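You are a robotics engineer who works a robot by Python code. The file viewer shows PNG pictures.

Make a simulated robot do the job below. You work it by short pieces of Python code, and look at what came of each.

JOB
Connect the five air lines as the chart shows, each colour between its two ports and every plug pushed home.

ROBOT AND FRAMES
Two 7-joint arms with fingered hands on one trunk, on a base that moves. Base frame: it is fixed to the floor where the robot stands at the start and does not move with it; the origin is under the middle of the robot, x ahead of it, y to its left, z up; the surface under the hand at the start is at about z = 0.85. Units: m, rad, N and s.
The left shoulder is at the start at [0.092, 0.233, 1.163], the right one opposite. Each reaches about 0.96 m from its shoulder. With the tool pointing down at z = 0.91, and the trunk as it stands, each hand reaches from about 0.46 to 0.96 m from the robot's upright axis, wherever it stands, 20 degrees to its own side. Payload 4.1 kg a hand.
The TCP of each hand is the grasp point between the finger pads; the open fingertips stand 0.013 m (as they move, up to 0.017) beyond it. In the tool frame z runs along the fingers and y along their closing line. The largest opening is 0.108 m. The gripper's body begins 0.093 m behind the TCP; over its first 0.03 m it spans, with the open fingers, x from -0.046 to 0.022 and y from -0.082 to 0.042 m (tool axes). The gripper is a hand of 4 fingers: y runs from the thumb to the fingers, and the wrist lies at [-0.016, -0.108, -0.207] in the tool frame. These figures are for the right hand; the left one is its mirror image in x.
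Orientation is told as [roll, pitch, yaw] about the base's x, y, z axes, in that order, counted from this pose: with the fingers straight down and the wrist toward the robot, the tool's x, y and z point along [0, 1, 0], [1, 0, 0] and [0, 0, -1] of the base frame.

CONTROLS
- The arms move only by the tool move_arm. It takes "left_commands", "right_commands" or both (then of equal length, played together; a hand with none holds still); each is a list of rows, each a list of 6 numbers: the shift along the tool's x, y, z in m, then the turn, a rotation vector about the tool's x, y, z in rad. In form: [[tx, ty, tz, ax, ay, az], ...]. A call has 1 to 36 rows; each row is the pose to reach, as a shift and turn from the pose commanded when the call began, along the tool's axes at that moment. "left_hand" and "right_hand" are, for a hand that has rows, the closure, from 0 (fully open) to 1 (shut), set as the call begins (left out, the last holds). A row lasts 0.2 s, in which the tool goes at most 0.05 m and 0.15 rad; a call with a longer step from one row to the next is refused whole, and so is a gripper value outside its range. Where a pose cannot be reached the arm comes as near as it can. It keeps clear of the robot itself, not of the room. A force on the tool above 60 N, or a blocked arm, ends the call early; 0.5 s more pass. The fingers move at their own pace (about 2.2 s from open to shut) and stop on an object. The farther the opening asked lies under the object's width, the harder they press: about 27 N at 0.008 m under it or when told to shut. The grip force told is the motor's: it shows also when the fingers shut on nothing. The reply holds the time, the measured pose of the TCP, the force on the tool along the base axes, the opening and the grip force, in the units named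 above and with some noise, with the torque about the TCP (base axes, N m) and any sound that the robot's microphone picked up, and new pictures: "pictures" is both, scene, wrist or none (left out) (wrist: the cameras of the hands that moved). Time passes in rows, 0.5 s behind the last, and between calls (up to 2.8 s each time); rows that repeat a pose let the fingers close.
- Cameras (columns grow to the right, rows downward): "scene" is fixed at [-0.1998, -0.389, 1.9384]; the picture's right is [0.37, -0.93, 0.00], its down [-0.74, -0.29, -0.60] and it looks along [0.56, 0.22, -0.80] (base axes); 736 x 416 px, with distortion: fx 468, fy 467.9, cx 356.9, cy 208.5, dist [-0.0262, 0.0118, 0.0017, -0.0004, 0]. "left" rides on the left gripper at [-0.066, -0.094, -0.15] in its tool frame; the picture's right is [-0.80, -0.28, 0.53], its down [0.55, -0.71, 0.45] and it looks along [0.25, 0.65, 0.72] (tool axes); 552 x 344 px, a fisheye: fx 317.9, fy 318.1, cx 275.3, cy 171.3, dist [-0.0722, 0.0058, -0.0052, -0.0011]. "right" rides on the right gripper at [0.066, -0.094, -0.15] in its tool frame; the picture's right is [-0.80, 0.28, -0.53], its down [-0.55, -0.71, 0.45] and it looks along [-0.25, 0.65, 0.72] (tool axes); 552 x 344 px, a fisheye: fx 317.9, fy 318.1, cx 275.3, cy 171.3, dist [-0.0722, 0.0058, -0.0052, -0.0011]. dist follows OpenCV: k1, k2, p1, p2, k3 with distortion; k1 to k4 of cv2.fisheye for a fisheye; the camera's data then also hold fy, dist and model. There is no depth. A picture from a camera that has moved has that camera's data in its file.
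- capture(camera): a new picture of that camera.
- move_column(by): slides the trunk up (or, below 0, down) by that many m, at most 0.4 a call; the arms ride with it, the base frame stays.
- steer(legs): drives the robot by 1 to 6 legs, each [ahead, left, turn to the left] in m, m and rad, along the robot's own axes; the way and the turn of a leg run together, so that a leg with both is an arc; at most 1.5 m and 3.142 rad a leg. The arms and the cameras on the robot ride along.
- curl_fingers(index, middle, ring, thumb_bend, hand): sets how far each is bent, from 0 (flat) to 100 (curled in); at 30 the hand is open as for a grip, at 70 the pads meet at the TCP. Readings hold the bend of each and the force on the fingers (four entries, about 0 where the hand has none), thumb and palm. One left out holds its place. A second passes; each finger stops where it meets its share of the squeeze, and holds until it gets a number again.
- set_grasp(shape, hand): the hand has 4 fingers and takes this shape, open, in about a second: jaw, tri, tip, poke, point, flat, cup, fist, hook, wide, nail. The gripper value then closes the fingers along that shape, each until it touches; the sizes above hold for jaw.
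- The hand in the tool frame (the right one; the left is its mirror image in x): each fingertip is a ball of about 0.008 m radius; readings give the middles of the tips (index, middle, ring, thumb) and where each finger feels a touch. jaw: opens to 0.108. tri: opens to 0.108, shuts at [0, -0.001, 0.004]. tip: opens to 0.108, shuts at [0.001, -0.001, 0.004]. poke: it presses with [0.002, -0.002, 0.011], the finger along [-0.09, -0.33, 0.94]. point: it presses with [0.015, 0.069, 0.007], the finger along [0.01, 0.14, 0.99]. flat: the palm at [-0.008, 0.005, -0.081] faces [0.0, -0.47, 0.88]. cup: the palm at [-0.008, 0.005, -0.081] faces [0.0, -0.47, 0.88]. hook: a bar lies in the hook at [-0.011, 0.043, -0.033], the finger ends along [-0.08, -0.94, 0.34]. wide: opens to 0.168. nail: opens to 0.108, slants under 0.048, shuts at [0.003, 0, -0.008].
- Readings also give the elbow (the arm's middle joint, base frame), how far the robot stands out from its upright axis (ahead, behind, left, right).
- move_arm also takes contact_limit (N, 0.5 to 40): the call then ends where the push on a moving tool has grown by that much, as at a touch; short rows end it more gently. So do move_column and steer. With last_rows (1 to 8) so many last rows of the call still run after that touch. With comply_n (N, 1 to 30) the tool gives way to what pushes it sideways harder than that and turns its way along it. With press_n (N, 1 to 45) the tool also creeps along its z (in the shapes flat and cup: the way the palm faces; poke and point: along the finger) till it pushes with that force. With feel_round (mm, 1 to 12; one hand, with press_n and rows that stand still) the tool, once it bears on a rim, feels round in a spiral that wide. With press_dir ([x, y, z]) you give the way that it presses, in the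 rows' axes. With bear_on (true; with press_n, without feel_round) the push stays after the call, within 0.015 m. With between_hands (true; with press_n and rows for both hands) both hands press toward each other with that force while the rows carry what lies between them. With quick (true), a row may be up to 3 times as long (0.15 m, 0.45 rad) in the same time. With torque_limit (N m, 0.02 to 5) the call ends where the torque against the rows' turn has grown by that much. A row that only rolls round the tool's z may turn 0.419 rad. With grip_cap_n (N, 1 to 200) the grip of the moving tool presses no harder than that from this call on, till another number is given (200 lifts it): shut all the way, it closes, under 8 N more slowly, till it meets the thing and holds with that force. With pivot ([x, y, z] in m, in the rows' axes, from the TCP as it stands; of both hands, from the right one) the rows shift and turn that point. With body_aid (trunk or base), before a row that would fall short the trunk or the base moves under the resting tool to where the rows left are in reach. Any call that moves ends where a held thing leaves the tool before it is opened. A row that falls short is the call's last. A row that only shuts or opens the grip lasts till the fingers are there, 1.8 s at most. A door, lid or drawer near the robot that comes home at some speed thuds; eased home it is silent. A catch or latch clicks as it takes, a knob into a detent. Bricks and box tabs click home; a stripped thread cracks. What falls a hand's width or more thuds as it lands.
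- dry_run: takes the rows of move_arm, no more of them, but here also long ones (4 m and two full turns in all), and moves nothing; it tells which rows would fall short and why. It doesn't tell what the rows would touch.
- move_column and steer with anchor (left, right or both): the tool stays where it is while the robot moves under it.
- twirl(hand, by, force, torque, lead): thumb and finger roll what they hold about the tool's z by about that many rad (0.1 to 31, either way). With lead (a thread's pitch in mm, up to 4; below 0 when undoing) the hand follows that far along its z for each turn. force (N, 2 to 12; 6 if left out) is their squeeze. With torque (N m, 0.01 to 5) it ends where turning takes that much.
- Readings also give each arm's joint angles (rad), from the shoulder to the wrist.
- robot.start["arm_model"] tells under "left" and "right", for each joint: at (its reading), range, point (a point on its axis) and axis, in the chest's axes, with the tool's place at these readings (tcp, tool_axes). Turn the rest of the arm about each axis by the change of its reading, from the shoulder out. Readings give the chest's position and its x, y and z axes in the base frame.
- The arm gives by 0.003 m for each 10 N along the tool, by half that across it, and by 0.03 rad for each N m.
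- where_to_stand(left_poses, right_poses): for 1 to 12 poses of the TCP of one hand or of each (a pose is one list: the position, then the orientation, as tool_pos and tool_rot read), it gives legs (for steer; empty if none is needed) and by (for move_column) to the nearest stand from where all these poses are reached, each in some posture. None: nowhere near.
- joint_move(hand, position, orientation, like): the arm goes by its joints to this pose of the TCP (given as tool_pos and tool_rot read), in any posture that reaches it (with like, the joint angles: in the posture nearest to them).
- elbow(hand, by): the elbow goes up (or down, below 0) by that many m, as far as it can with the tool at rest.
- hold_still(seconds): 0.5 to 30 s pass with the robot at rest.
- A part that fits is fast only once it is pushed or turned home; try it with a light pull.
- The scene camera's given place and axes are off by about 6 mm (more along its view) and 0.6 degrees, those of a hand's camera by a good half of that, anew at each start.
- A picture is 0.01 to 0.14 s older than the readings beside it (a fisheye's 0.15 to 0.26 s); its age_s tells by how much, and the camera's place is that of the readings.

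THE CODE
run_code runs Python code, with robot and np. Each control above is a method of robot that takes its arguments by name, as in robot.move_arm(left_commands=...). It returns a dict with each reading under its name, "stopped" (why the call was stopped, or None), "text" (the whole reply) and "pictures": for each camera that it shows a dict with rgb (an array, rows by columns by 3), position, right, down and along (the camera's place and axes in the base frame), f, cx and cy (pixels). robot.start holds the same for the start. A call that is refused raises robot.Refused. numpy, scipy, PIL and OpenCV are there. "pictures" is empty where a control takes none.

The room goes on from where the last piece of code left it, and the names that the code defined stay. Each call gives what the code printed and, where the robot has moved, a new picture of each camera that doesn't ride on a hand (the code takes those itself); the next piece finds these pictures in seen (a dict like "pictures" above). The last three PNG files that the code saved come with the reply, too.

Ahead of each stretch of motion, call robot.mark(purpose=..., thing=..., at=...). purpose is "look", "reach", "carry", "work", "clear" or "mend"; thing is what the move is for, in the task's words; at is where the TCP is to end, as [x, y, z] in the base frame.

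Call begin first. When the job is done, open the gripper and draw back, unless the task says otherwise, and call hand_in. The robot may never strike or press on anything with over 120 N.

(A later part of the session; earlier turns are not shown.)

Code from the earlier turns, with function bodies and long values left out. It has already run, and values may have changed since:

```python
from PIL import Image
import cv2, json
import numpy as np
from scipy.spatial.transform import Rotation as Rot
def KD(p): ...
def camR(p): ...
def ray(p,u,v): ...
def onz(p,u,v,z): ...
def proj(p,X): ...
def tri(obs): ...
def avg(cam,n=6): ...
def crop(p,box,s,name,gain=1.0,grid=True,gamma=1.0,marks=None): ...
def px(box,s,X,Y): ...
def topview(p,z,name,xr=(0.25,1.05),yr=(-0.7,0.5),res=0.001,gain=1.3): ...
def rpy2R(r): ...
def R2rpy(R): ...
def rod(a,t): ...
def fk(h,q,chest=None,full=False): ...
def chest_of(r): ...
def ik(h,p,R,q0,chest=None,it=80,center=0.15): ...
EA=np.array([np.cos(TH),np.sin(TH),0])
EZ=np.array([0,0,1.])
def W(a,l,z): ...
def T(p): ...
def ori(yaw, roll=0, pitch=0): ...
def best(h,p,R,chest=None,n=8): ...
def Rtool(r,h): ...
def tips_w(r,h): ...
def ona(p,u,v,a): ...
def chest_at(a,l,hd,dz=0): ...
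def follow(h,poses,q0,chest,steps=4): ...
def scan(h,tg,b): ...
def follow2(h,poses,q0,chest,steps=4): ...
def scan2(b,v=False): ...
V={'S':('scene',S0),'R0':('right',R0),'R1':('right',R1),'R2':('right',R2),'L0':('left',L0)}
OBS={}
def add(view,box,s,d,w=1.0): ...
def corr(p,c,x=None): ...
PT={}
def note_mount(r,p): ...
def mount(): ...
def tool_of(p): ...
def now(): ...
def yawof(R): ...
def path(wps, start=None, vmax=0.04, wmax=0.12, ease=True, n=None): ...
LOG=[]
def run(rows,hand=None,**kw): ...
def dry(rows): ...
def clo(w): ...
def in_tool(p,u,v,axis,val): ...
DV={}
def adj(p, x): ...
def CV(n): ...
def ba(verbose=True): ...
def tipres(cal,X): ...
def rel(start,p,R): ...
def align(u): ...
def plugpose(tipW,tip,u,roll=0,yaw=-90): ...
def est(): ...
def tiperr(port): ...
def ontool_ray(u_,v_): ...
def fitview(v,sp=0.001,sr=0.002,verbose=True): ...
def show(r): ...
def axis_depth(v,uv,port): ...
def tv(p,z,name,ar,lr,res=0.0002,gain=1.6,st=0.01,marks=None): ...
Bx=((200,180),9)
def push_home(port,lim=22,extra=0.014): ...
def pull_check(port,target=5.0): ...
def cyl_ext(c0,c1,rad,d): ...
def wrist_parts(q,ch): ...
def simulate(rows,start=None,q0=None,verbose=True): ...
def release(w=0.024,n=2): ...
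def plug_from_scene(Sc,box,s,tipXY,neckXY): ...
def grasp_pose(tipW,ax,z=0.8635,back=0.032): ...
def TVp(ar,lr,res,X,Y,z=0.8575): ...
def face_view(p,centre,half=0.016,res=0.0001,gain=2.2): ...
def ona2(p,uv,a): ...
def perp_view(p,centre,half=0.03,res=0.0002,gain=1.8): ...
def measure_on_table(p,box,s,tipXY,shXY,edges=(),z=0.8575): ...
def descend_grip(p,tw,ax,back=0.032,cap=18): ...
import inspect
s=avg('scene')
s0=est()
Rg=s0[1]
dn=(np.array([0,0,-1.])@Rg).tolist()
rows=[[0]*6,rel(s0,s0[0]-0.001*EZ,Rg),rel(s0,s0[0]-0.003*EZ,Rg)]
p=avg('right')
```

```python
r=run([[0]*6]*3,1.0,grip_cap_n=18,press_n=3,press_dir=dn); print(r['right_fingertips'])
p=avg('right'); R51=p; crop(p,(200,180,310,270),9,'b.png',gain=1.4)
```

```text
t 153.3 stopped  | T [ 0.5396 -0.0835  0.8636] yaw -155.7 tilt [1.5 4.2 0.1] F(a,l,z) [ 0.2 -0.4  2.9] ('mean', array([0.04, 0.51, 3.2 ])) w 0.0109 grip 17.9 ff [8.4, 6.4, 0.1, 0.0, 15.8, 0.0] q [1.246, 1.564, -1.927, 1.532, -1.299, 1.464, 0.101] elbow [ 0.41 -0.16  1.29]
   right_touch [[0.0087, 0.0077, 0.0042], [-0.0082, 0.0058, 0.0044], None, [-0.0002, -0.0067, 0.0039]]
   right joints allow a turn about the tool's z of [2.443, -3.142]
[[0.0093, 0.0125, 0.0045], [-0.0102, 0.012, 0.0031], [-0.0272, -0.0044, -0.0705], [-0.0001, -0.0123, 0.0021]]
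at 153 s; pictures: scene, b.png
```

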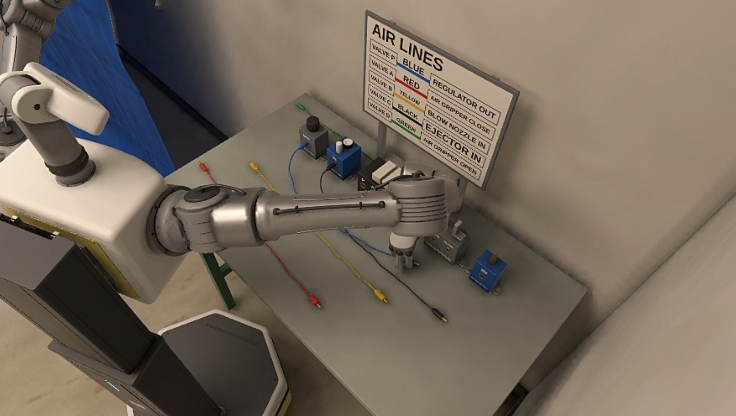

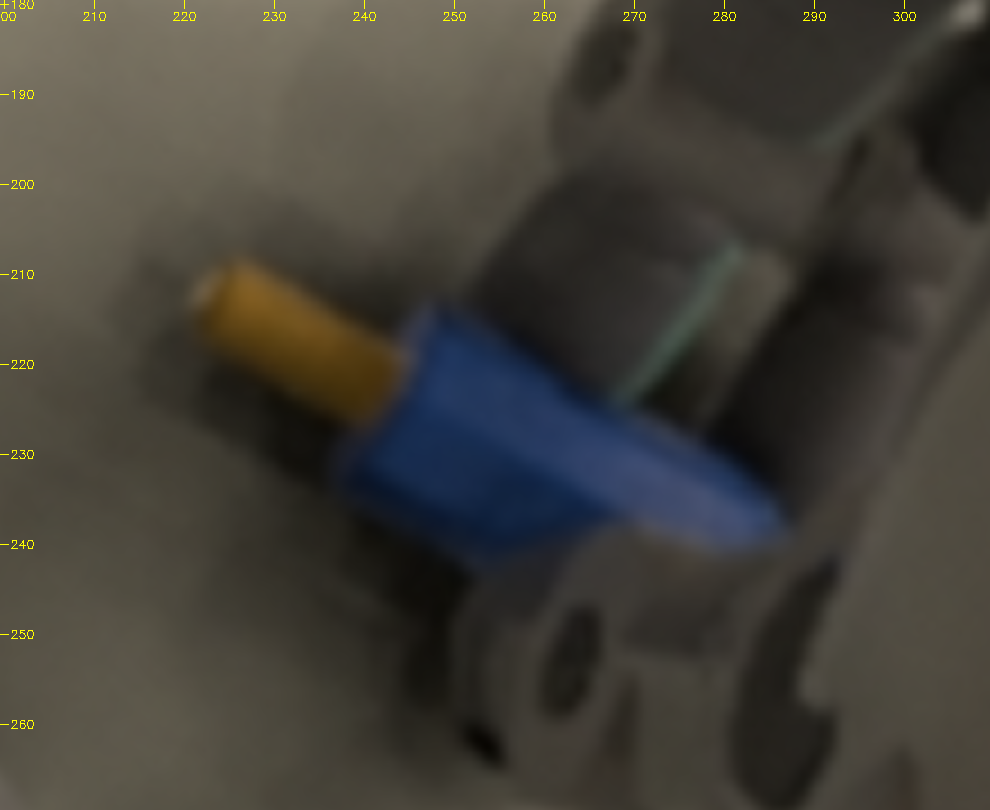

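```python
c=corr(R51,'right'); s0=tool_of(R51)
tw=onz(c,*px(*Bx,215,290),0.8575); sw=onz(c,*px(*Bx,385,387),0.8575)
tip=(tw-s0[0])@s0[1]; sh=(sw-s0[0])@s0[1]; print(tip,sh,np.linalg.norm(tip-sh),(tip-sh)/np.linalg.norm(tip-sh))
print(T(tw)); print({k:T(v) if False else v for k,v in PT.items()})
```

```text
[ 0.0321 -0.0008  0.0073] [ 0.0188 -0.0008  0.0063] 0.0133295831335111 [0.9973 0.0012 0.0732]
[ 0.5533 -0.1122  0.8575]
{'P': array([ 0.6252, -0.1026,  0.9023]), 'blLt': array([0.6228, 0.0313, 0.8582]), 'chBL': array([ 0.8069, -0.0351,  1.0203]), 'eBFL': array([0.6874, 0.0371, 0.8523]), 'eBFR': array([ 0.6595, -0.0252,  0.8531]), 'eTBL': array([0.7582, 0.0061, 0.9419]), 'eTBR': array([ 0.7303, -0.0561,  0.9424]), 'eTFL': array([0.6873, 0.0366, 0.9415]), 'eTFR': array([ 0.661 , -0.0248,  0.9426]), 'ej': array([0.6724, 0.0063, 0.9028]), 'gauge': array([ 0.724 , -0.0161,  0.9566]), 'grLt': array([0.9306, 0.2672, 0.8549]), 'grRt': array([ 0.6737, -0.3187,  0.8588]), 'rBFR': array([0.7089, 0.0871, 0.8527]), 'rTBL': array([0.7913, 0.1296, 0.9406]), 'rTBR': array([0.7612, 0.0647, 0.9423]), 'rTFL': array([0.7376, 0.153 , 0.941 ]), 'rTFR': array([0.7087, 0.0872, 0.9417]), 'reg': array([0.7221, 0.1208, 0.9025]), 'tc': array([1.0019, 0.2602, 0.8461]), 'vBFL': array([ 0.6352, -0.0827,  0.8522]), 'vBFR': array([ 0.5562, -0.264 ,  0.8529]), 'vTFL': array([ 0.64  , -0.078 ,  0.9398]), 'B': array([ 0.5934, -0.1722,  0.9041]), 'C': array([ 0.579 , -0.2067,  0.9029]), 'bolt1': array([0.7308, 0.0641, 0.8554]), 'bolt2': array([0.7287, 0.0335, 0.8555]), 'rBFL': array([0.7387, 0.1532, 0.8504]), 'b0': array([0.77  , 0.1537, 0.8558]), 'b0a': array([0.7629, 0.1667, 0.8522]), 'b0b': array([0.7841, 0.158 , 0.8548]), 'b0c': array([0.7551, 0.1478, 0.853 ]), 'b0d': array([0.7759, 0.139 , 0.8534]),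 'b1a': array([0.7164, 0.0598, 0.853 ]), 'b1b': array([0.7376, 0.051 , 0.8559]), 'b2a': array([0.7213, 0.0466, 0.8531]), 'b2b': array([0.7427, 0.0372, 0.8532]), 'b2c': array([0.7134, 0.0276, 0.854 ]), 'OPEN': array([ 0.52  , -0.343 ,  0.9056]), 'CLOSE': array([ 0.5008, -0.3873,  0.9045])}
at 153 s; pictures: none, as the robot has not moved
```

```python
u=np.array([1,0.0,0.07]); u/=np.linalg.norm(u)
port=PT['P']
pe,Re=plugpose(port-0.055*EA,tip,u,roll=1.5,yaw=-78)
s0=est()
wps=[(s0[0]+0.012*EZ,s0[1]),(W(0.522,-0.05,0.905),ori(-140,1.5,4)),(W(0.508,0.07,0.918),ori(-102,1.5,4)),(pe,Re)]
lift=[rel(s0,s0[0]+d*EZ,s0[1]) for d in (0.003,0.008)]
rows=path(wps,start=s0,vmax=0.03,wmax=0.11)
print(np.round(np.array(rows)[:4],4))
simulate(rows); dry(rows); print(T(pe))
```

```text
[[ 0.0009 -0.0003 -0.0127  0.0003 -0.0002 -0.0043]
 [-0.0061  0.0006 -0.0279  0.0072 -0.0038 -0.1006]
 [-0.0217  0.0019 -0.0392  0.0142 -0.0075 -0.1968]
 [-0.037   0.0005 -0.0456  0.0211 -0.011  -0.2931]]
max a of wrist 0.709 (last 0.588), min margin 0.34, max err 0.0000, elbow min l -0.17, last q [ 1.48  1.2  -1.8   2.02 -1.82  1.65 -0.18] fe [0.5388 0.2512 1.1259]
16 rows; every row is in reach
right fingertips at the last pose, as now bent (base frame): [[0.55, -0.088, 0.902], [0.532, -0.083, 0.902], [0.513, -0.064, 0.975], [0.546, -0.062, 0.904]]
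[0.5263 0.1529 0.9072]
at 153 s; pictures: scene
```

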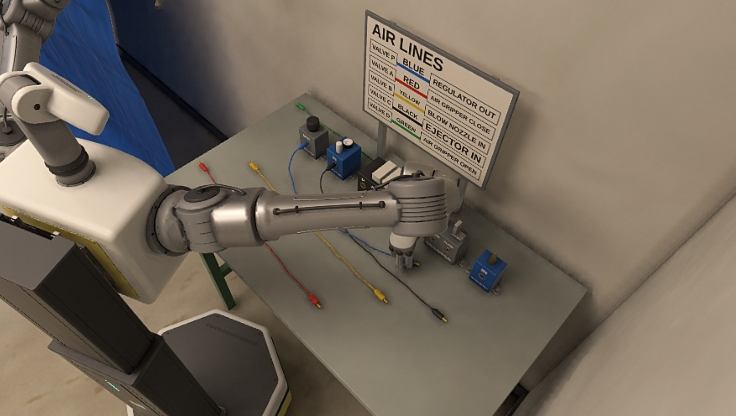

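```python
robot.mark(purpose='carry',thing='blue air line plug to VALVE P',at=pe.tolist())
s1=(s0[0]+0.008*EZ,s0[1])
wps=[(s0[0]+0.018*EZ-0.002*EA,ori(-154.5,1.5,4))]+wps[1:]
rr=path(wps,start=s1,vmax=0.03,wmax=0.11)
absr=[(s1[0]+s1[1]@np.array(x[:3]),s1[1]@Rot.from_rotvec(x[3:]).as_matrix()) for x in rr]
rows=lift+[rel(s0,*a) for a in absr]
r=run(rows); print(r['right_fingertips'])
p=avg('right'); R52=p; crop(p,(0,0,552,344),2,'a.png',gain=1.5); crop(p,(200,180,310,270),9,'b.png',gain=1.4)
```

```text
t 157.4 stopped  | T [0.5271 0.1535 0.9072] yaw -78.0 tilt [1.5 4.  0.1] F(a,l,z) [-0.4  0.9 -0.4]  w 0.0108 grip 12.8 ff [4.8, 4.5, 0.0, 0.0, 8.3, 0.0] q [1.506, 1.189, -1.843, 2.033, -1.817, 1.621, -0.161] elbow [ 0.5  -0.03  1.3 ]
   right_touch [[0.0087, 0.005, 0.0045], [-0.0073, 0.0053, 0.0037], None, [-0.0007, -0.0074, 0.0052]]
   right joints allow a turn about the tool's z of [3.665, -2.443]
[[0.0089, 0.0114, 0.0046], [-0.0097, 0.0107, 0.0027], [-0.0272, -0.0044, -0.0705], [-0.0008, -0.0135, 0.0028]]
at 157 s; pictures: scene, a.png, b.png
```

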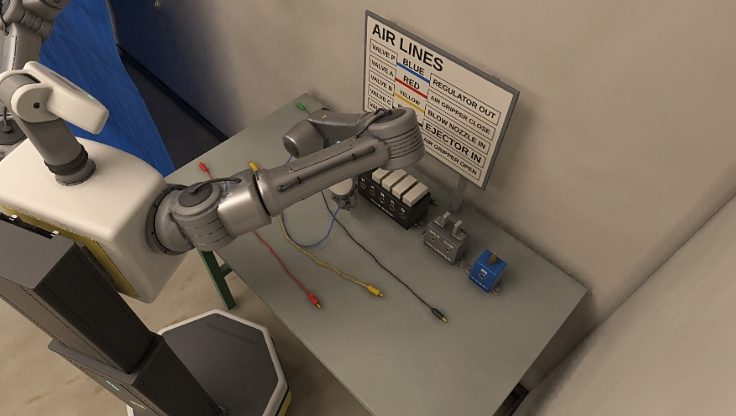

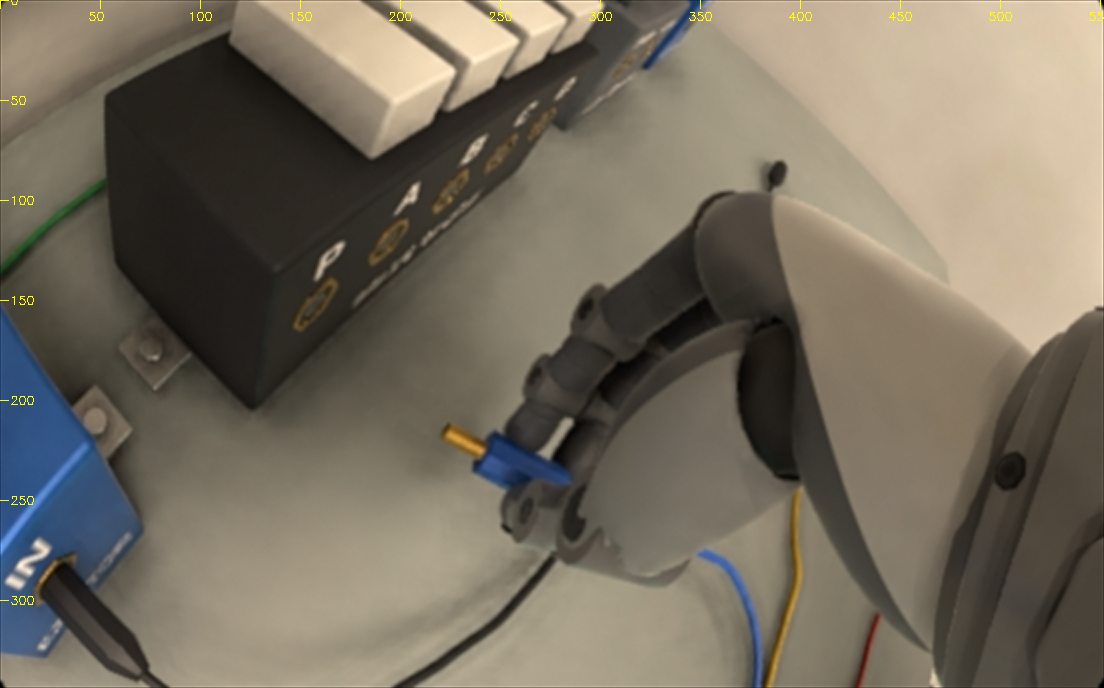

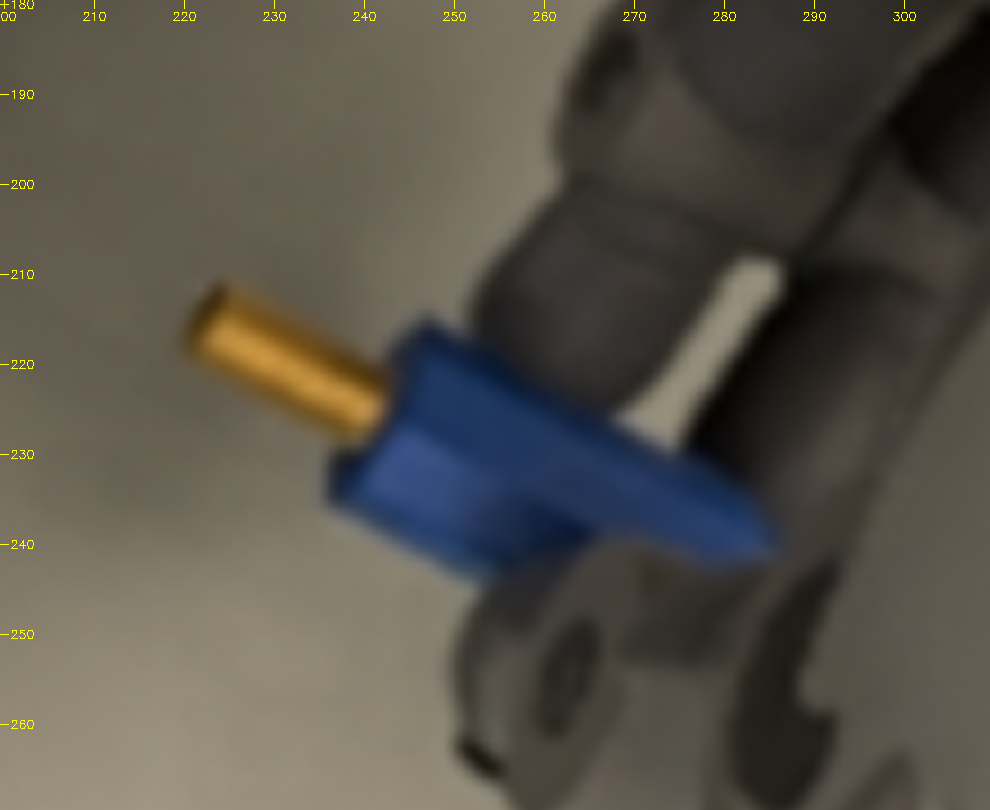

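```python
V['R52']=('right',R52)
c=corr(R52,'right')
mk=[proj(c,PT[k][None])[0] for k in PT]
for k in PT:
    m=proj(c,PT[k][None])[0]
    if 0<m[0]<552 and 0<m[1]<344: print(k,np.round(m,1))
crop(R52,(110,85,230,215),8,'a.png',gain=2.4)
crop(R52,(200,10,340,120),8,'b.png',gain=2.4)
crop(R52,(0,150,140,344),5,'c.png',gain=1.6)
print([ (v,k) for v,k in OBS if k in ('A','B','C','D','P','OPEN','CLOSE','vBFR','vTFL','vBFL')])
```

```text
P [157.  153.4]
eBFL [ 22.  328.9]
eBFR [ 73.  265.4]
eTFR [ 44.  221.8]
ej [ 27.1 289.8]
grRt [181.7  16.8]
vBFL [126.9 205.8]
vBFR [259.9  84.7]
vTFL [126.2 142.4]
B [227.6  95.8]
C [251.4  77.2]
OPEN [315.1  31.4]
CLOSE [327.   23.9]
[('R1', 'vBFL'), ('R2', 'vBFL'), ('R0', 'vBFR'), ('S', 'vBFL'), ('S', 'vBFR'), ('S', 'P'), ('L0', 'vBFL'), ('L0', 'P'), ('R3', 'vBFR'), ('R3', 'B'), ('R3', 'C'), ('S', 'A'), ('S', 'B'), ('S', 'C'), ('S', 'D'), ('R8', 'vBFR'), ('R12', 'vBFR'), ('R13', 'vBFL'), ('R24', 'vBFL'), ('R43', 'vBFL'), ('R43', 'P'), ('R41', 'P'), ('R41', 'vBFL')]
at 157 s; pictures: a.png, b.png, c.png
```

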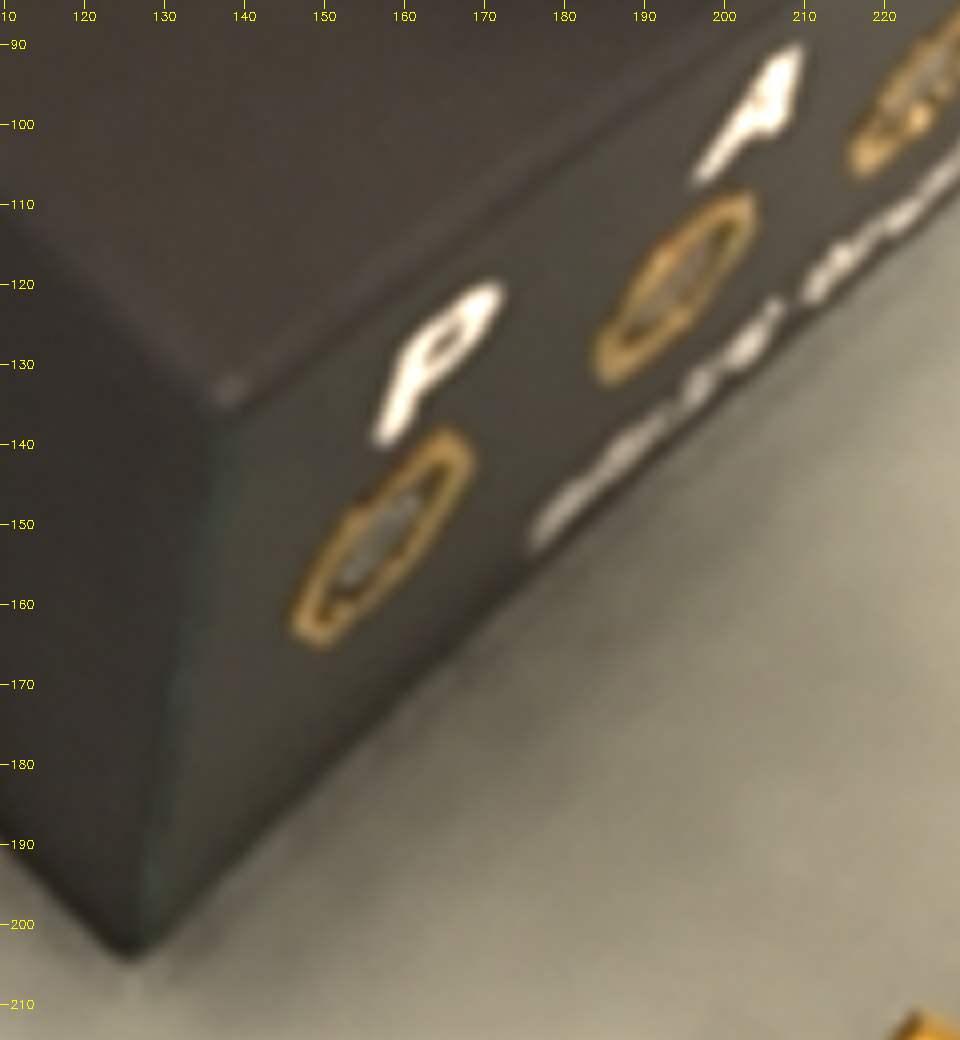

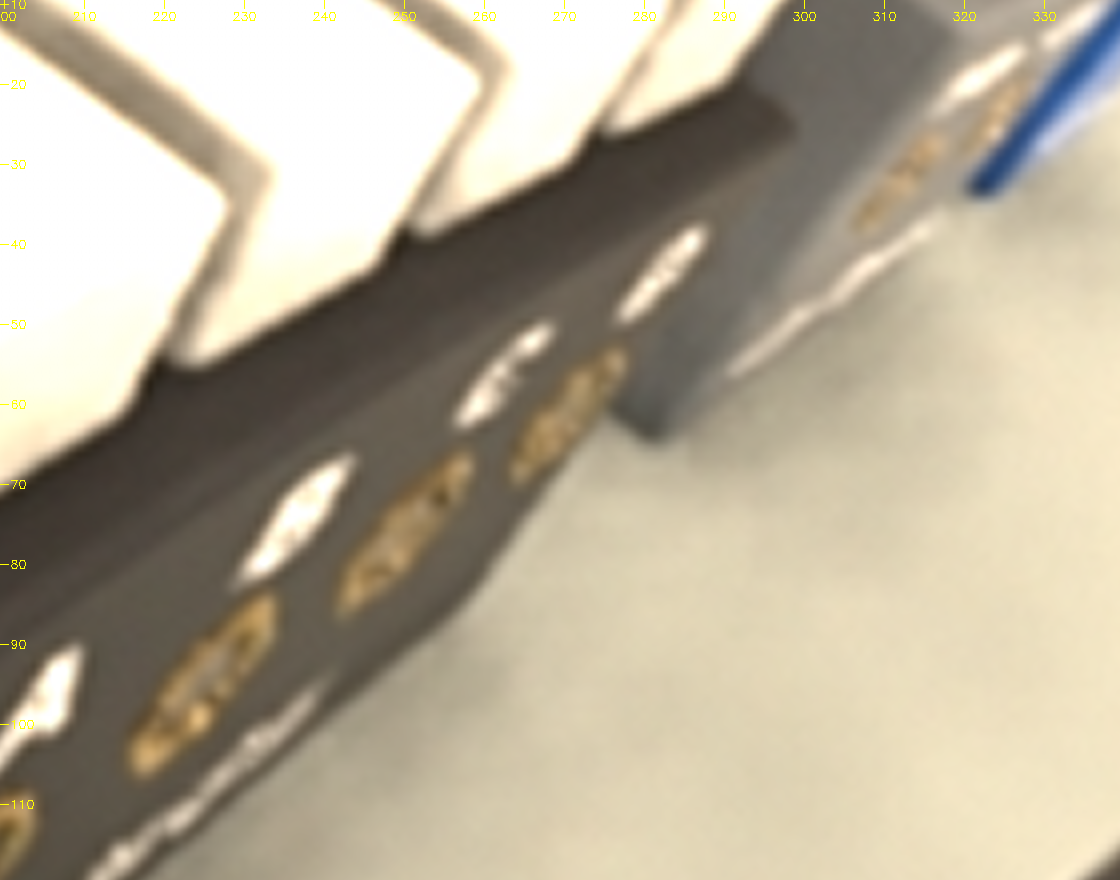

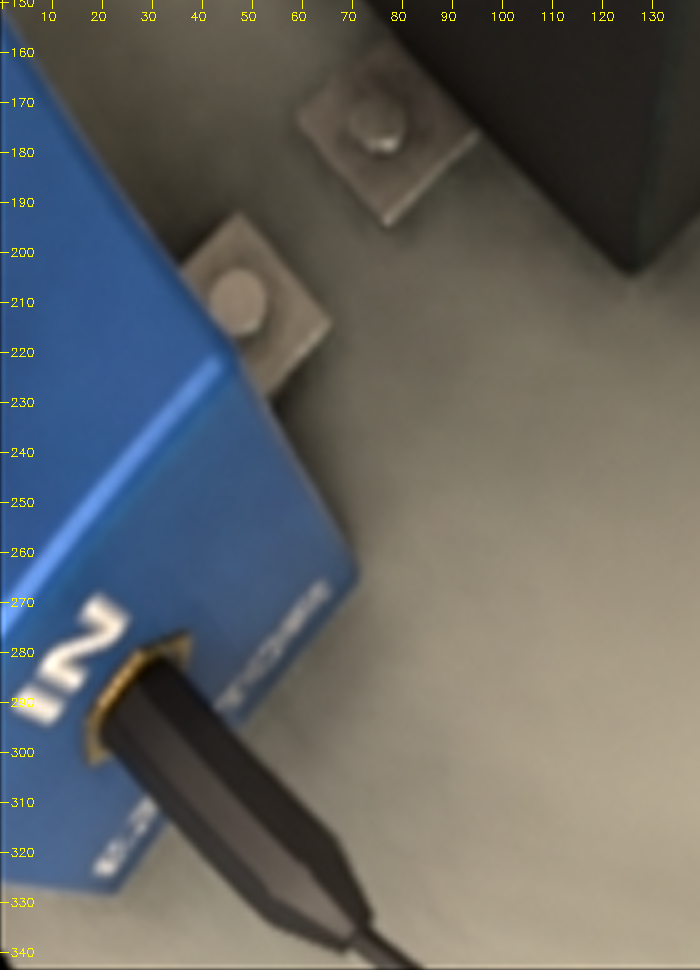

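```python
add('R52',(110,85),8,{'P':(383,539),'A':(676,289),'vBFL':(129,964)})
add('R52',(200,10),8,{'B':(202,685),'C':(404,533),'D':(568,413),'vBFR':(466,596)})
add('R52',(200,10),8,{'OPEN':(898,183)},0.7)
add('R52',(0,150),5,{'eBFR':(361,576),'eBFL':(114,895),'eTFR':(224,357)},0.7)
PT['A']=W(0.6129,0.123,0.9025); PT['D']=W(0.613,0.01,0.9025)
ba()
for k in ['reg','ej','P','A','B','C','D','OPEN','CLOSE','vBFL','vBFR']: print(k,T(PT[k]))
c=CV('R52')
ims=[face_view(c,PT[k],half=0.018,res=0.00015,gain=2.4) for k in 'PABCD']
for im in ims:
    cv2.drawMarker(im,(120,120),(0,255,255),cv2.MARKER_CROSS,9,1); cv2.circle(im,(120,120),int(0.0105/0.00015),(0,255,255),1)
Image.fromarray(np.hstack(ims)).save('a.png')
```

```text
right [ 0.0007 -0.0009 -0.0059  0.0022 -0.0016  0.0038] sd [0.0005 0.0005 0.0007 0.0016 0.0016 0.0014]
{'S': 0.22, 'R0': 0.34, 'R1': 0.33, 'R2': 0.43, 'L0': 0.42, 'R3': 0.27, 'R4': 0.21, 'R7': 0.41, 'R8': 0.37, 'R12': 0.29, 'R13': 0.39, 'R14': 0.19, 'R15': 0.21, 'R16': 0.15, 'R17': 0.19, 'R18': 0.35, 'R24': 0.22, 'R31': 0.32, 'R32': 0.18, 'R33': 0.15, 'R36': 0.19, 'R40': 0.31, 'R41': 0.32, 'R43': 0.26, 'R44': 0.27, 'R45': 0.34, 'R52': 0.24}
{'R0': [0.2, -0.2, -0.2], 'R1': [-0.5, -0.3, 0.2], 'R2': [-0.4, -0.2, -0.3], 'L0': [-0.1, -0.0, -0.0], 'R3': [0.5, -0.0, 0.3], 'R4': [-0.4, 0.1, 0.1], 'R7': [1.0, 0.7, 0.4], 'R8': [0.7, -0.6, -0.0], 'R12': [-0.5, 0.2, -0.3], 'R13': [-0.2, 0.5, -0.8], 'R14': [-0.8, 0.4, -0.1], 'R15': [-0.1, -0.2, -0.0], 'R16': [-0.0, 1.2, -0.2], 'R17': [0.3, -1.1, -0.0], 'R18': [1.5, 0.2, -0.7], 'R24': [0.3, -0.1, -0.0], 'R31': [0.4, -0.6, 1.3], 'R32': [-0.4, -0.3, -0.1], 'R33': [-1.1, -0.6, 0.3], 'R36': [-0.0, 1.3, -0.6], 'R40': [0.4, 0.0, 0.4], 'R41': [0.2, -0.7, 0.9], 'R43': [-0.4, 0.7, -0.4], 'R44': [0.3, -0.7, 0.1], 'R45': [0.1, 0.4,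 -0.3], 'R52': [-0.5, 0.2, 0.3]}
  big R2 eTFL [-1.3  1.2]
  big L0 eBFR [-0.3 -1.3]
reg [0.6104 0.404  0.9022]
ej [0.6117 0.2793 0.9026]
P [0.6129 0.1601 0.9024]
A [0.6132 0.1218 0.902 ]
B [0.6137 0.0838 0.9027]
C [0.614  0.0463 0.9024]
D [0.6145 0.0087 0.9025]
OPEN [ 0.6145 -0.1018  0.9056]
CLOSE [ 0.615  -0.1501  0.9045]
vBFL [0.6143 0.1829 0.852 ]
vBFR [ 0.6167 -0.0151  0.852 ]
at 157 s; pictures: a.png
```

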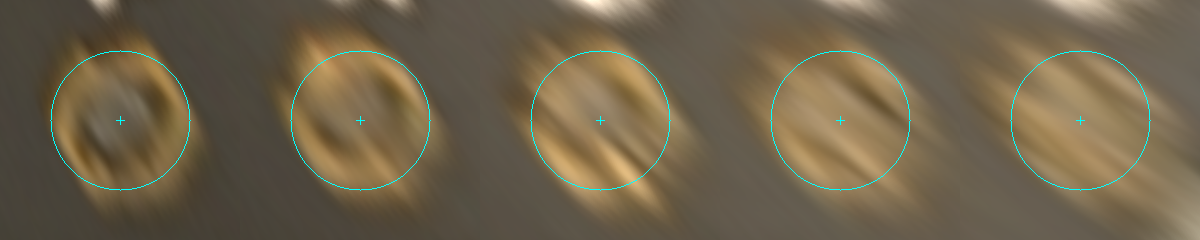

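```python
for nm,pp,t_,s_ in (('R51',R51,(212,292),(385,387)),('R52',R52,(205,318),(372,408))):
    for z in (0.0065,0.0073,0.008,0.009):
        print(nm,z,in_tool(pp,*px(*Bx,*t_),2,z),in_tool(pp,*px(*Bx,*s_),2,z-0.001))
def overlay(p,tip,u,name,roll=0,box=(200,180,310,270),s=9,gain=1.5,save=True):
    # draw plug model (stem + hex body) in the hand picture
    c=corr(p,'right'); t,R=tool_of(p); u=np.array(u)/np.linalg.norm(u)
    e1=np.cross([0,0,1.],u); e1/=np.linalg.norm(e1); e2=np.cross(u,e1)
    crop(p,box,s,name,gain=gain); im=np.array(Image.open(name))
    def P(X):
        uv=proj(c,t+np.array(X)@R.T); return np.round((uv-np.array(box[:2])+0.5)*s-0.5).astype(np.int32)
    th=np.linspace(0,2*np.pi,25)
    for d in (0,0.014): cv2.polylines(im,[P([tip-u*d+0.003*(np.cos(a)*e1+np.sin(a)*e2) for a in th])],True,(0,255,255),1)
    th=np.radians(np.arange(6)*60+roll); H=[[tip-u*d+0.0075*(np.cos(a)*e1+np.sin(a)*e2) for a in th] for d in (0.014,0.040)]
    for h in H: cv2.polylines(im,[P(h)],True,(255,255,0),1)
    for a,b in zip(*H): cv2.polylines(im,[P([a,b])],False,(255,255,0),1)
    Image.fromarray(im).save(name)
overlay(R51,np.array([0.0323,-0.0008,0.0073]),(1,0,0.07),'a.png')
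t2=in_tool(R52,*px(*Bx,205,318),2,0.0075)
overlay(R52,t2,(1,0,0.07),'b.png')
```

```text
R51 0.0065 [ 0.0323 -0.0017  0.0065] [ 0.019  -0.0014  0.0055]
R51 0.0073 [ 0.0321 -0.0012  0.0073] [ 0.0187 -0.0009  0.0063]
R51 0.008 [ 0.032  -0.0008  0.008 ] [ 0.0185 -0.0005  0.007 ]
R51 0.009 [ 0.0318 -0.0002  0.009 ] [0.0182 0.0001 0.008 ]
R52 0.0065 [ 0.032  -0.0037  0.0065] [ 0.0192 -0.0034  0.0055]
R52 0.0073 [ 0.0318 -0.0032  0.0073] [ 0.019  -0.0029  0.0063]
R52 0.008 [ 0.0317 -0.0028  0.008 ] [ 0.0188 -0.0025  0.007 ]
R52 0.009 [ 0.0314 -0.0022  0.009 ] [ 0.0185 -0.0019  0.008 ]
at 157 s; pictures: a.png, b.png
```

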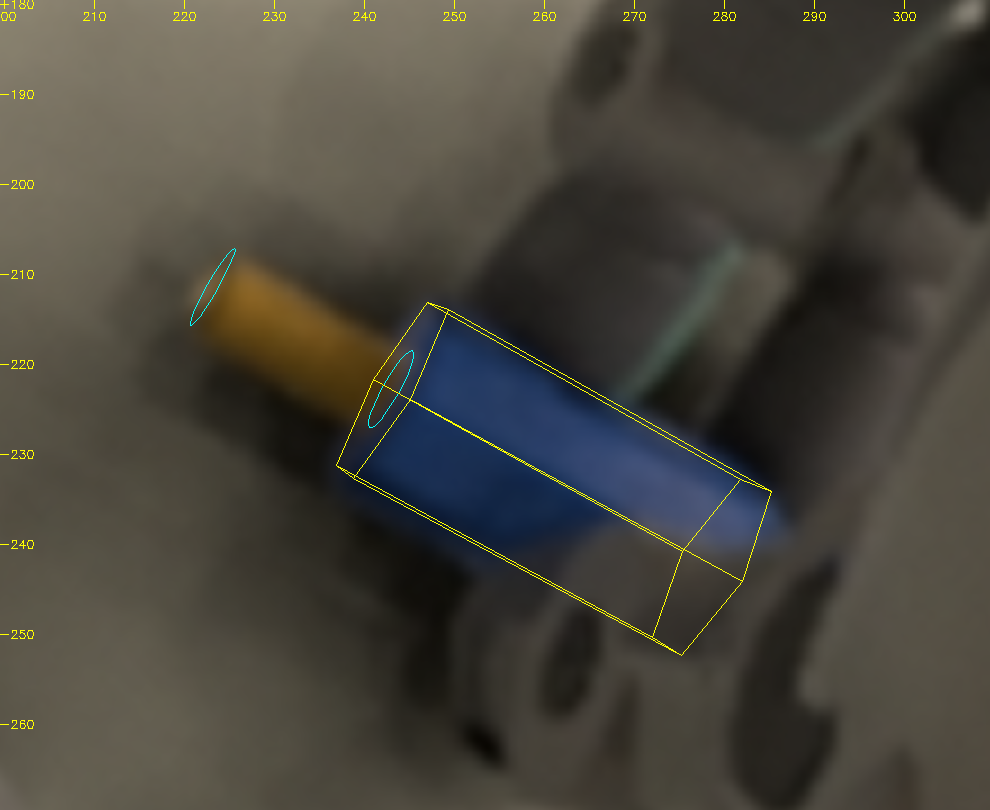

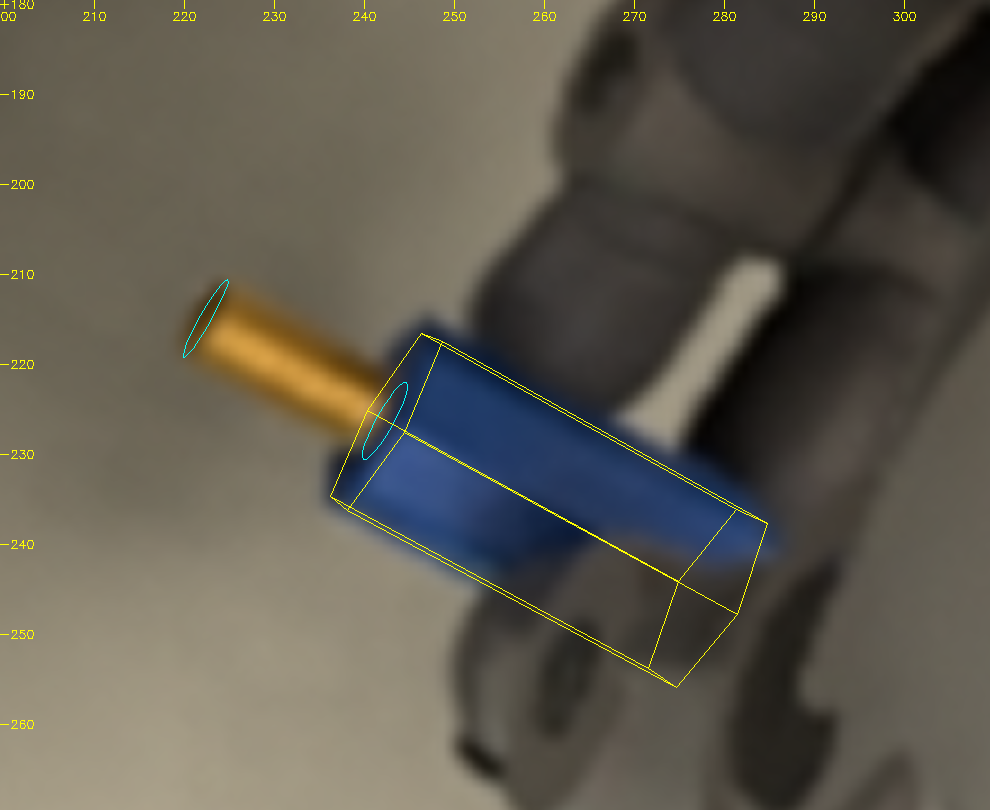

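```python
tip=np.array([0.0317,-0.0027,0.0081]); u=np.array([1,-0.025,0.075]); u/=np.linalg.norm(u)
for i,k in enumerate('PABCD'): PT[k]=W(0.6129+0.0004*i,0.1601-0.038*i,0.9024)
PORT={k:PT[k].copy() for k in 'PABCD'}
port=PORT['P']
s0=fitview('R52')
pe,Re=plugpose(port-0.009*EA,tip,u,roll=1.5,yaw=-89.4)
pm,Rm=plugpose(port-0.024*EA,tip,u,roll=1.5,yaw=-88)
rows=path([(pm,Rm),(pe,Re)],start=s0,vmax=0.015,wmax=0.08)
robot.mark(purpose='carry',thing='blue air line plug to VALVE P',at=pe.tolist())
simulate(rows)
r=run(rows); print(tiperr(port)); print(r['right_fingertips'])
p=avg('right'); R53=p; V['R53']=('right',p); c=corr(p,'right')
crop(p,(0,0,552,344),2,'a.png',gain=1.8,marks=[proj(c,PT[k][None])[0] for k in PT]); overlay(p,tip,u,'b.png',box=(170,170,290,280),s=8,gain=2)
```

```text
R52 dv [-0.5  0.5  0.5] [-0.0016  0.0015 -0.0031] rms 0.44
max a of wrist 0.656 (last 0.656), min margin 0.38, max err 0.0000, elbow min l -0.03, last q [ 1.5   1.15 -1.84  1.81 -1.69  1.62 -0.16] fe [0.6054 0.2505 1.1267]
t 159.7 stopped  | T [0.5732 0.1569 0.9061] yaw -90.4 tilt [1.4 4.1 0. ] F(a,l,z) [-0.3  0.1  0.1]  w 0.0101 grip 12.4 ff [4.9, 4.6, 0.1, 0.0, 8.5, 0.1] q [1.484, 1.152, -1.812, 1.81, -1.707, 1.639, -0.162] elbow [ 0.5  -0.02  1.29]
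   right_touch [[0.0093, 0.0043, 0.0045], [-0.0075, 0.0052, 0.0051], None, [-0.0002, -0.0086, 0.0056]]
   right joints allow a turn about the tool's z of [3.491, -2.618]
[-8.3 -0.1 -3. ]
[[0.0095, 0.0101, 0.0031], [-0.0098, 0.0097, 0.0036], [-0.0272, -0.0044, -0.0705], [-0.0008, -0.0135, 0.0028]]
at 160 s; pictures: scene, a.png, b.png
```

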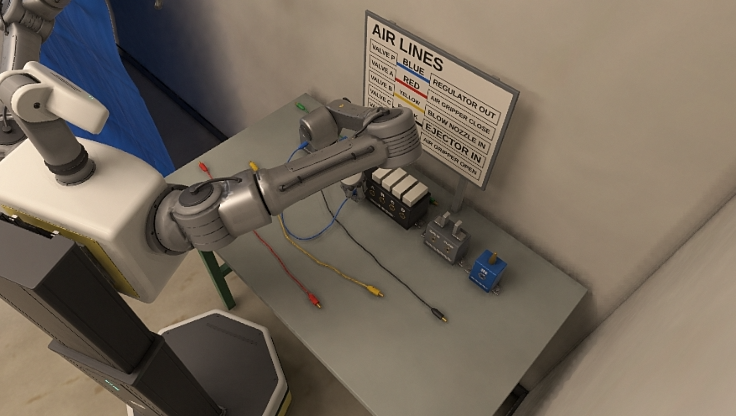

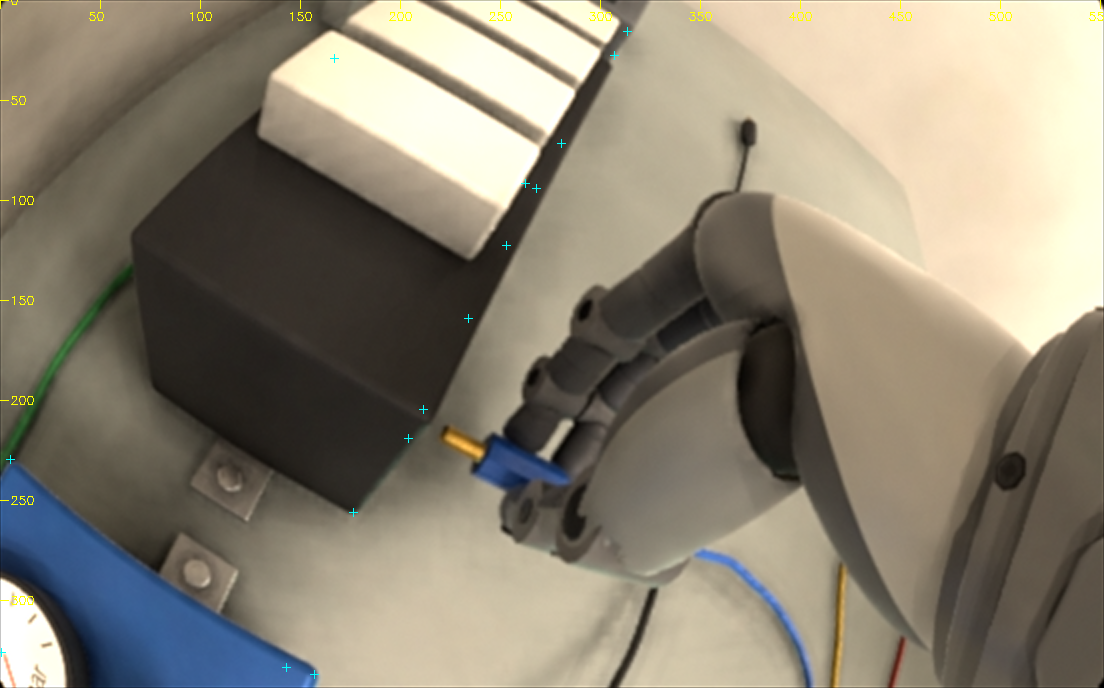

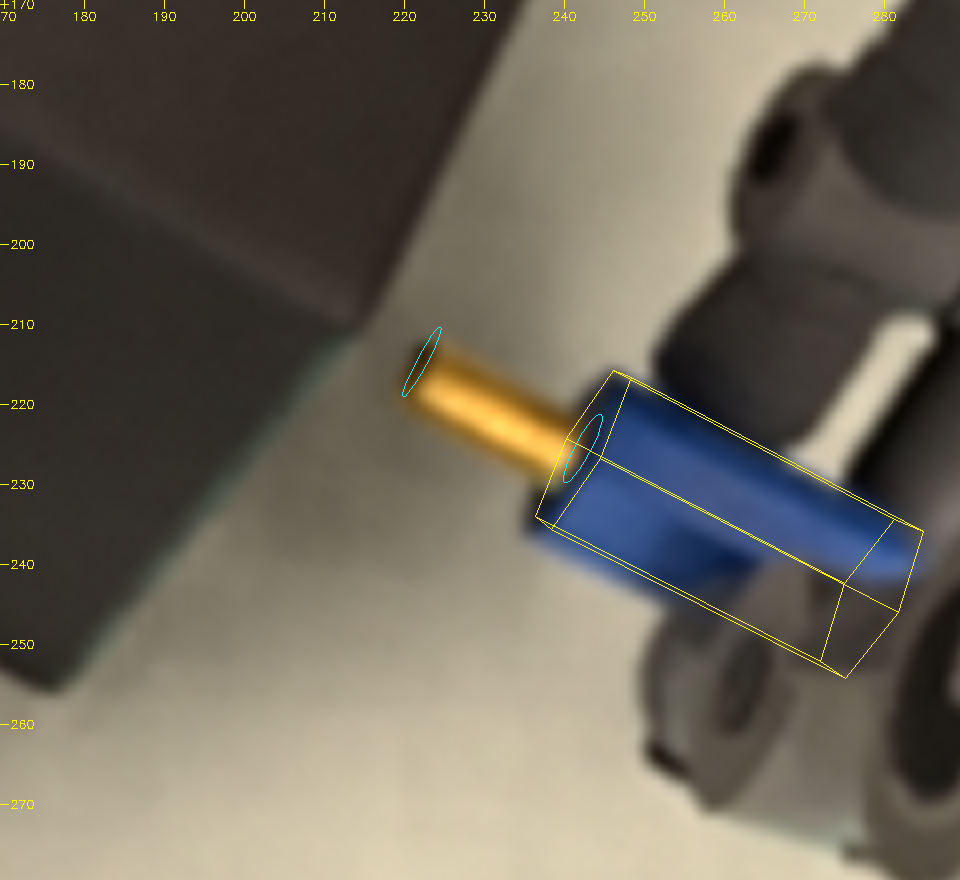

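```python
s=avg('scene',10); cs=corr(s,'scene'); t,R=tool_of(R53)
crop(s,(335,175,385,215),20,'a.png',gain=2.0,marks=[proj(cs,np.array([t+R@tip,port,PORT['A']]))[i] for i in range(3)])
crop(R53,(60,190,220,344),6,'b.png',gain=2.0)
crop(R52,(40,150,140,240),8,'c.png',gain=2.0)
print([T(now()[0]) for i in range(4)], T(LOG[-1]['right_tool_pos']), T(pe))
```

```text
[array([0.5715, 0.1578, 0.9043]), array([0.5715, 0.1578, 0.9043]), array([0.5715, 0.1578, 0.9043]), array([0.5715, 0.1578, 0.9043])] [0.5732 0.1569 0.9061] [0.5716 0.1577 0.9081]
at 160 s; pictures: a.png, b.png, c.png
```

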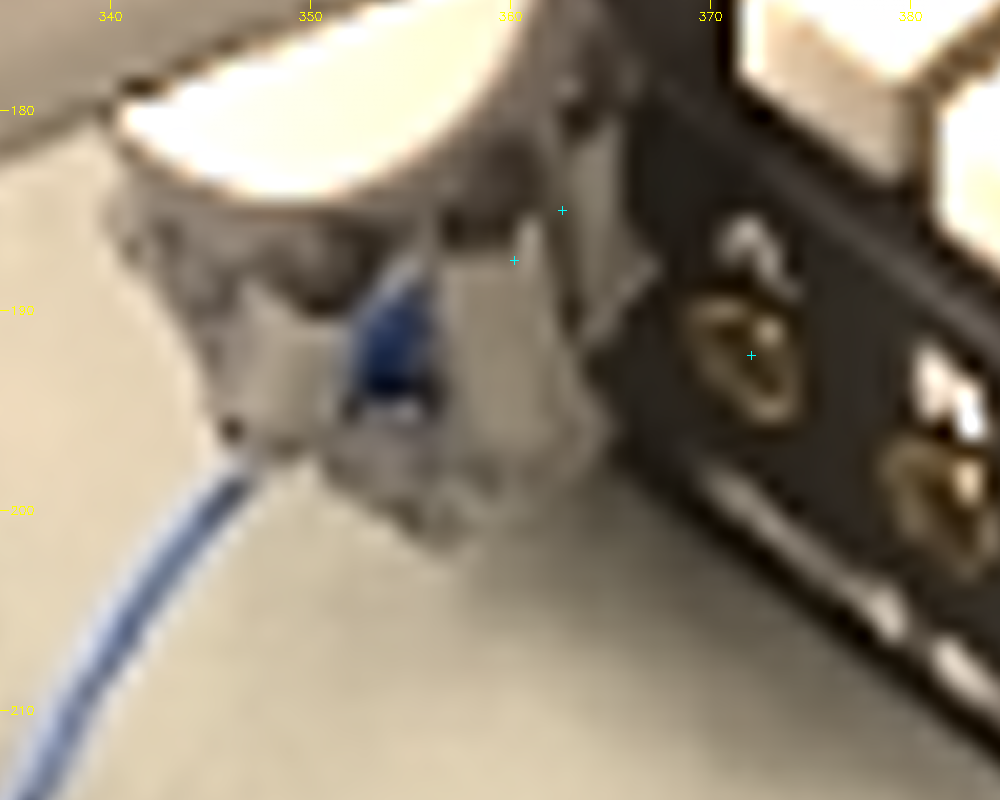

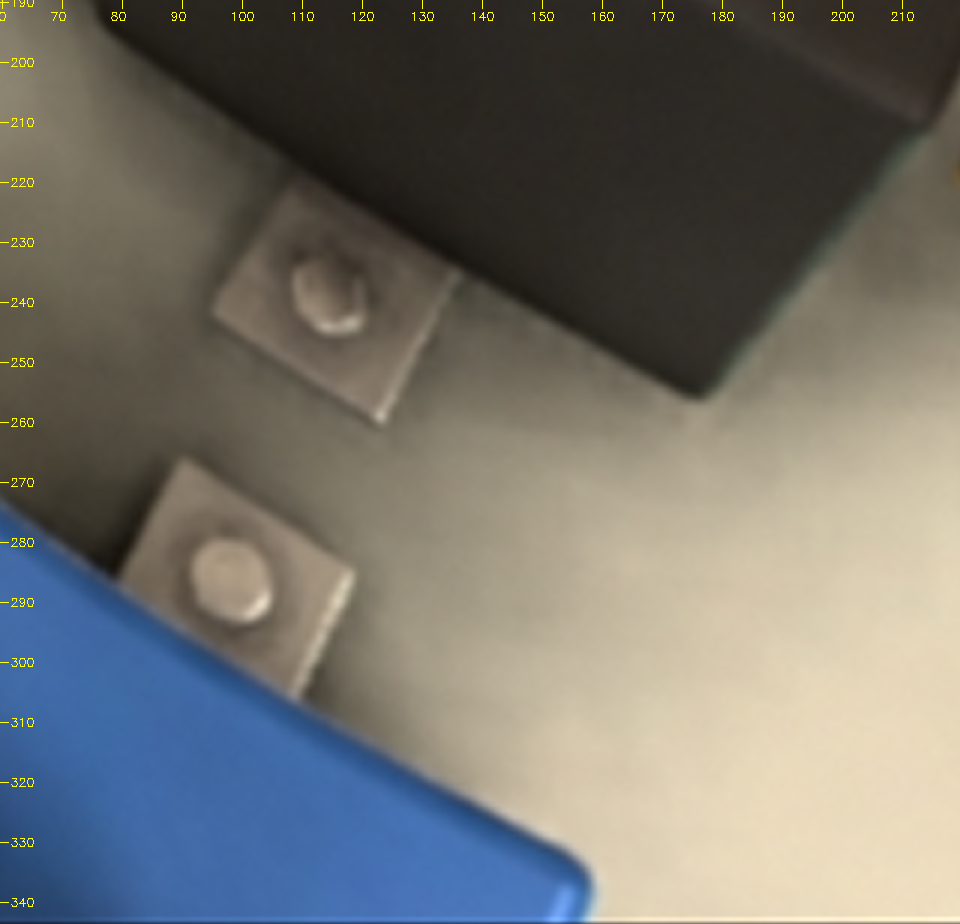

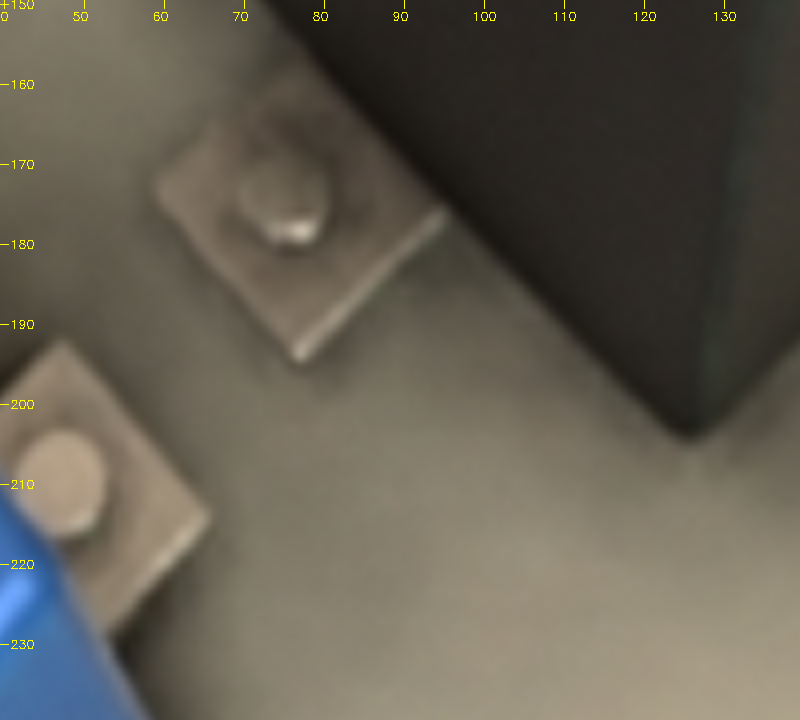

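```python
add('R53',(60,190),6,{'bolt3':(231,581),'b3a':(354,572),'b3b':(182,457),'bolt4':(330,296),'b4a':(380,423),'b4b':(212,312),'b4c':(460,273),'vBFL':(700,402)})
add('R52',(40,150),8,{'bolt3':(62,481),'b3a':(211,515),'b3b':(62,340),'bolt4':(286,198),'b4a':(300,362),'b4b':(153,187),'b4c':(447,213)})
add('R52',(110,85),8,{'vT1':(230,392)},0.7); add('R53',(170,170),8,{'vT1':(357,318)},0.7)
ba(False)
for k in ['P','A','B','C','D','bolt3','bolt4','b3a','b4a','vT1','vBFL']: print(k,T(PT[k]))
print({v:np.round(T(DV[v][:3])*1000,1) for v in ('R52','R53')})
s0=tool_of(adj(R53,DV['R53'])); print(T(s0[0]))
for z in (0.007,0.008,0.009,0.01):
    t_=in_tool(R53,*px((170,170),8,419,374),2,z); print(t_,np.round(T(s0[0]+s0[1]@t_-PT['P'])*1000,1))
print(px((170,170),8,419,374))
```

```text
P [0.6127 0.1602 0.9025]
A [0.613  0.1219 0.9019]
B [0.6135 0.0839 0.9027]
C [0.6138 0.0464 0.9024]
D [0.6142 0.0088 0.9024]
bolt3 [0.6532 0.2324 0.8553]
bolt4 [0.6585 0.1967 0.8547]
b3a [0.6412 0.2231 0.854 ]
b4a [0.6465 0.2058 0.8521]
vT1 [0.6146 0.1823 0.9412]
vBFL [0.6143 0.183  0.8518]
{'R52': array([-0.7,  0.2, -0. ]), 'R53': array([ 0.4, -0.1,  0.6])}
[0.5719 0.1577 0.905 ]
[ 0.0318 -0.0044  0.007 ] [-8.6  1.8 -2.2]
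[ 0.0315 -0.0038  0.008 ] [-8.7  1.2 -3.2]
[ 0.0313 -0.0032  0.009 ] [-8.9  0.7 -4.2]
[ 0.0311 -0.0026  0.01  ] [-9.   0.1 -5.3]
(221.9375, 216.3125)
at 160 s; pictures: none, as the robot has not moved
```

```python
tip=in_tool(R53,*px((170,170),8,419,374),2,0.0078); port=PT['P'].copy()
s0=(0.5*(s0[0]+est()[0]),s0[1]); print(T(s0[0]+s0[1]@tip-port)*1000)
Re=s0[1]
tg=lambda d: port+d*EA-Re@tip
rows=[rel(s0,s0[0]+0.6*(tg(-0.006)-s0[0]),Re),rel(s0,tg(-0.0045),Re),rel(s0,tg(-0.002),Re)]
robot.mark(purpose='work',thing='push blue plug into VALVE P',at=tg(0.015).tolist())
r=run(rows); print(tiperr(port)); print(r['right_fingertips'])
p=avg('right'); R54=p; V['R54']=('right',p); c=corr(p,'right')
crop(p,(60,190,220,344),6,'a.png',gain=2.0); overlay(p,tip,u,'b.png',box=(170,170,290,280),s=8,gain=2)
```

```text
[-8.4739  1.1443 -2.8805]
t 160.8 stopped  | T [0.5795 0.1574 0.9077] yaw -90.4 tilt [1.4 4.1 0. ] F(a,l,z) [-0.4  0.2  0.7]  w 0.0101 grip 12.7 ff [5.0, 4.7, 0.0, 0.0, 8.6, 0.0] q [1.487, 1.157, -1.81, 1.792, -1.707, 1.641, -0.183] elbow [ 0.5  -0.02  1.29]
   right_touch [[0.009, 0.0052, 0.0045], [-0.0071, 0.0045, 0.0056], None, [-0.0002, -0.0091, 0.0054]]
   right joints allow a turn about the tool's z of [3.491, -2.618]
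[-1.4  0.5 -0.2]
[[0.0095, 0.0101, 0.0031], [-0.0098, 0.0097, 0.0036], [-0.0272, -0.0044, -0.0705], [-0.0008, -0.0135, 0.0028]]
at 161 s; pictures: scene, a.png, b.png
```

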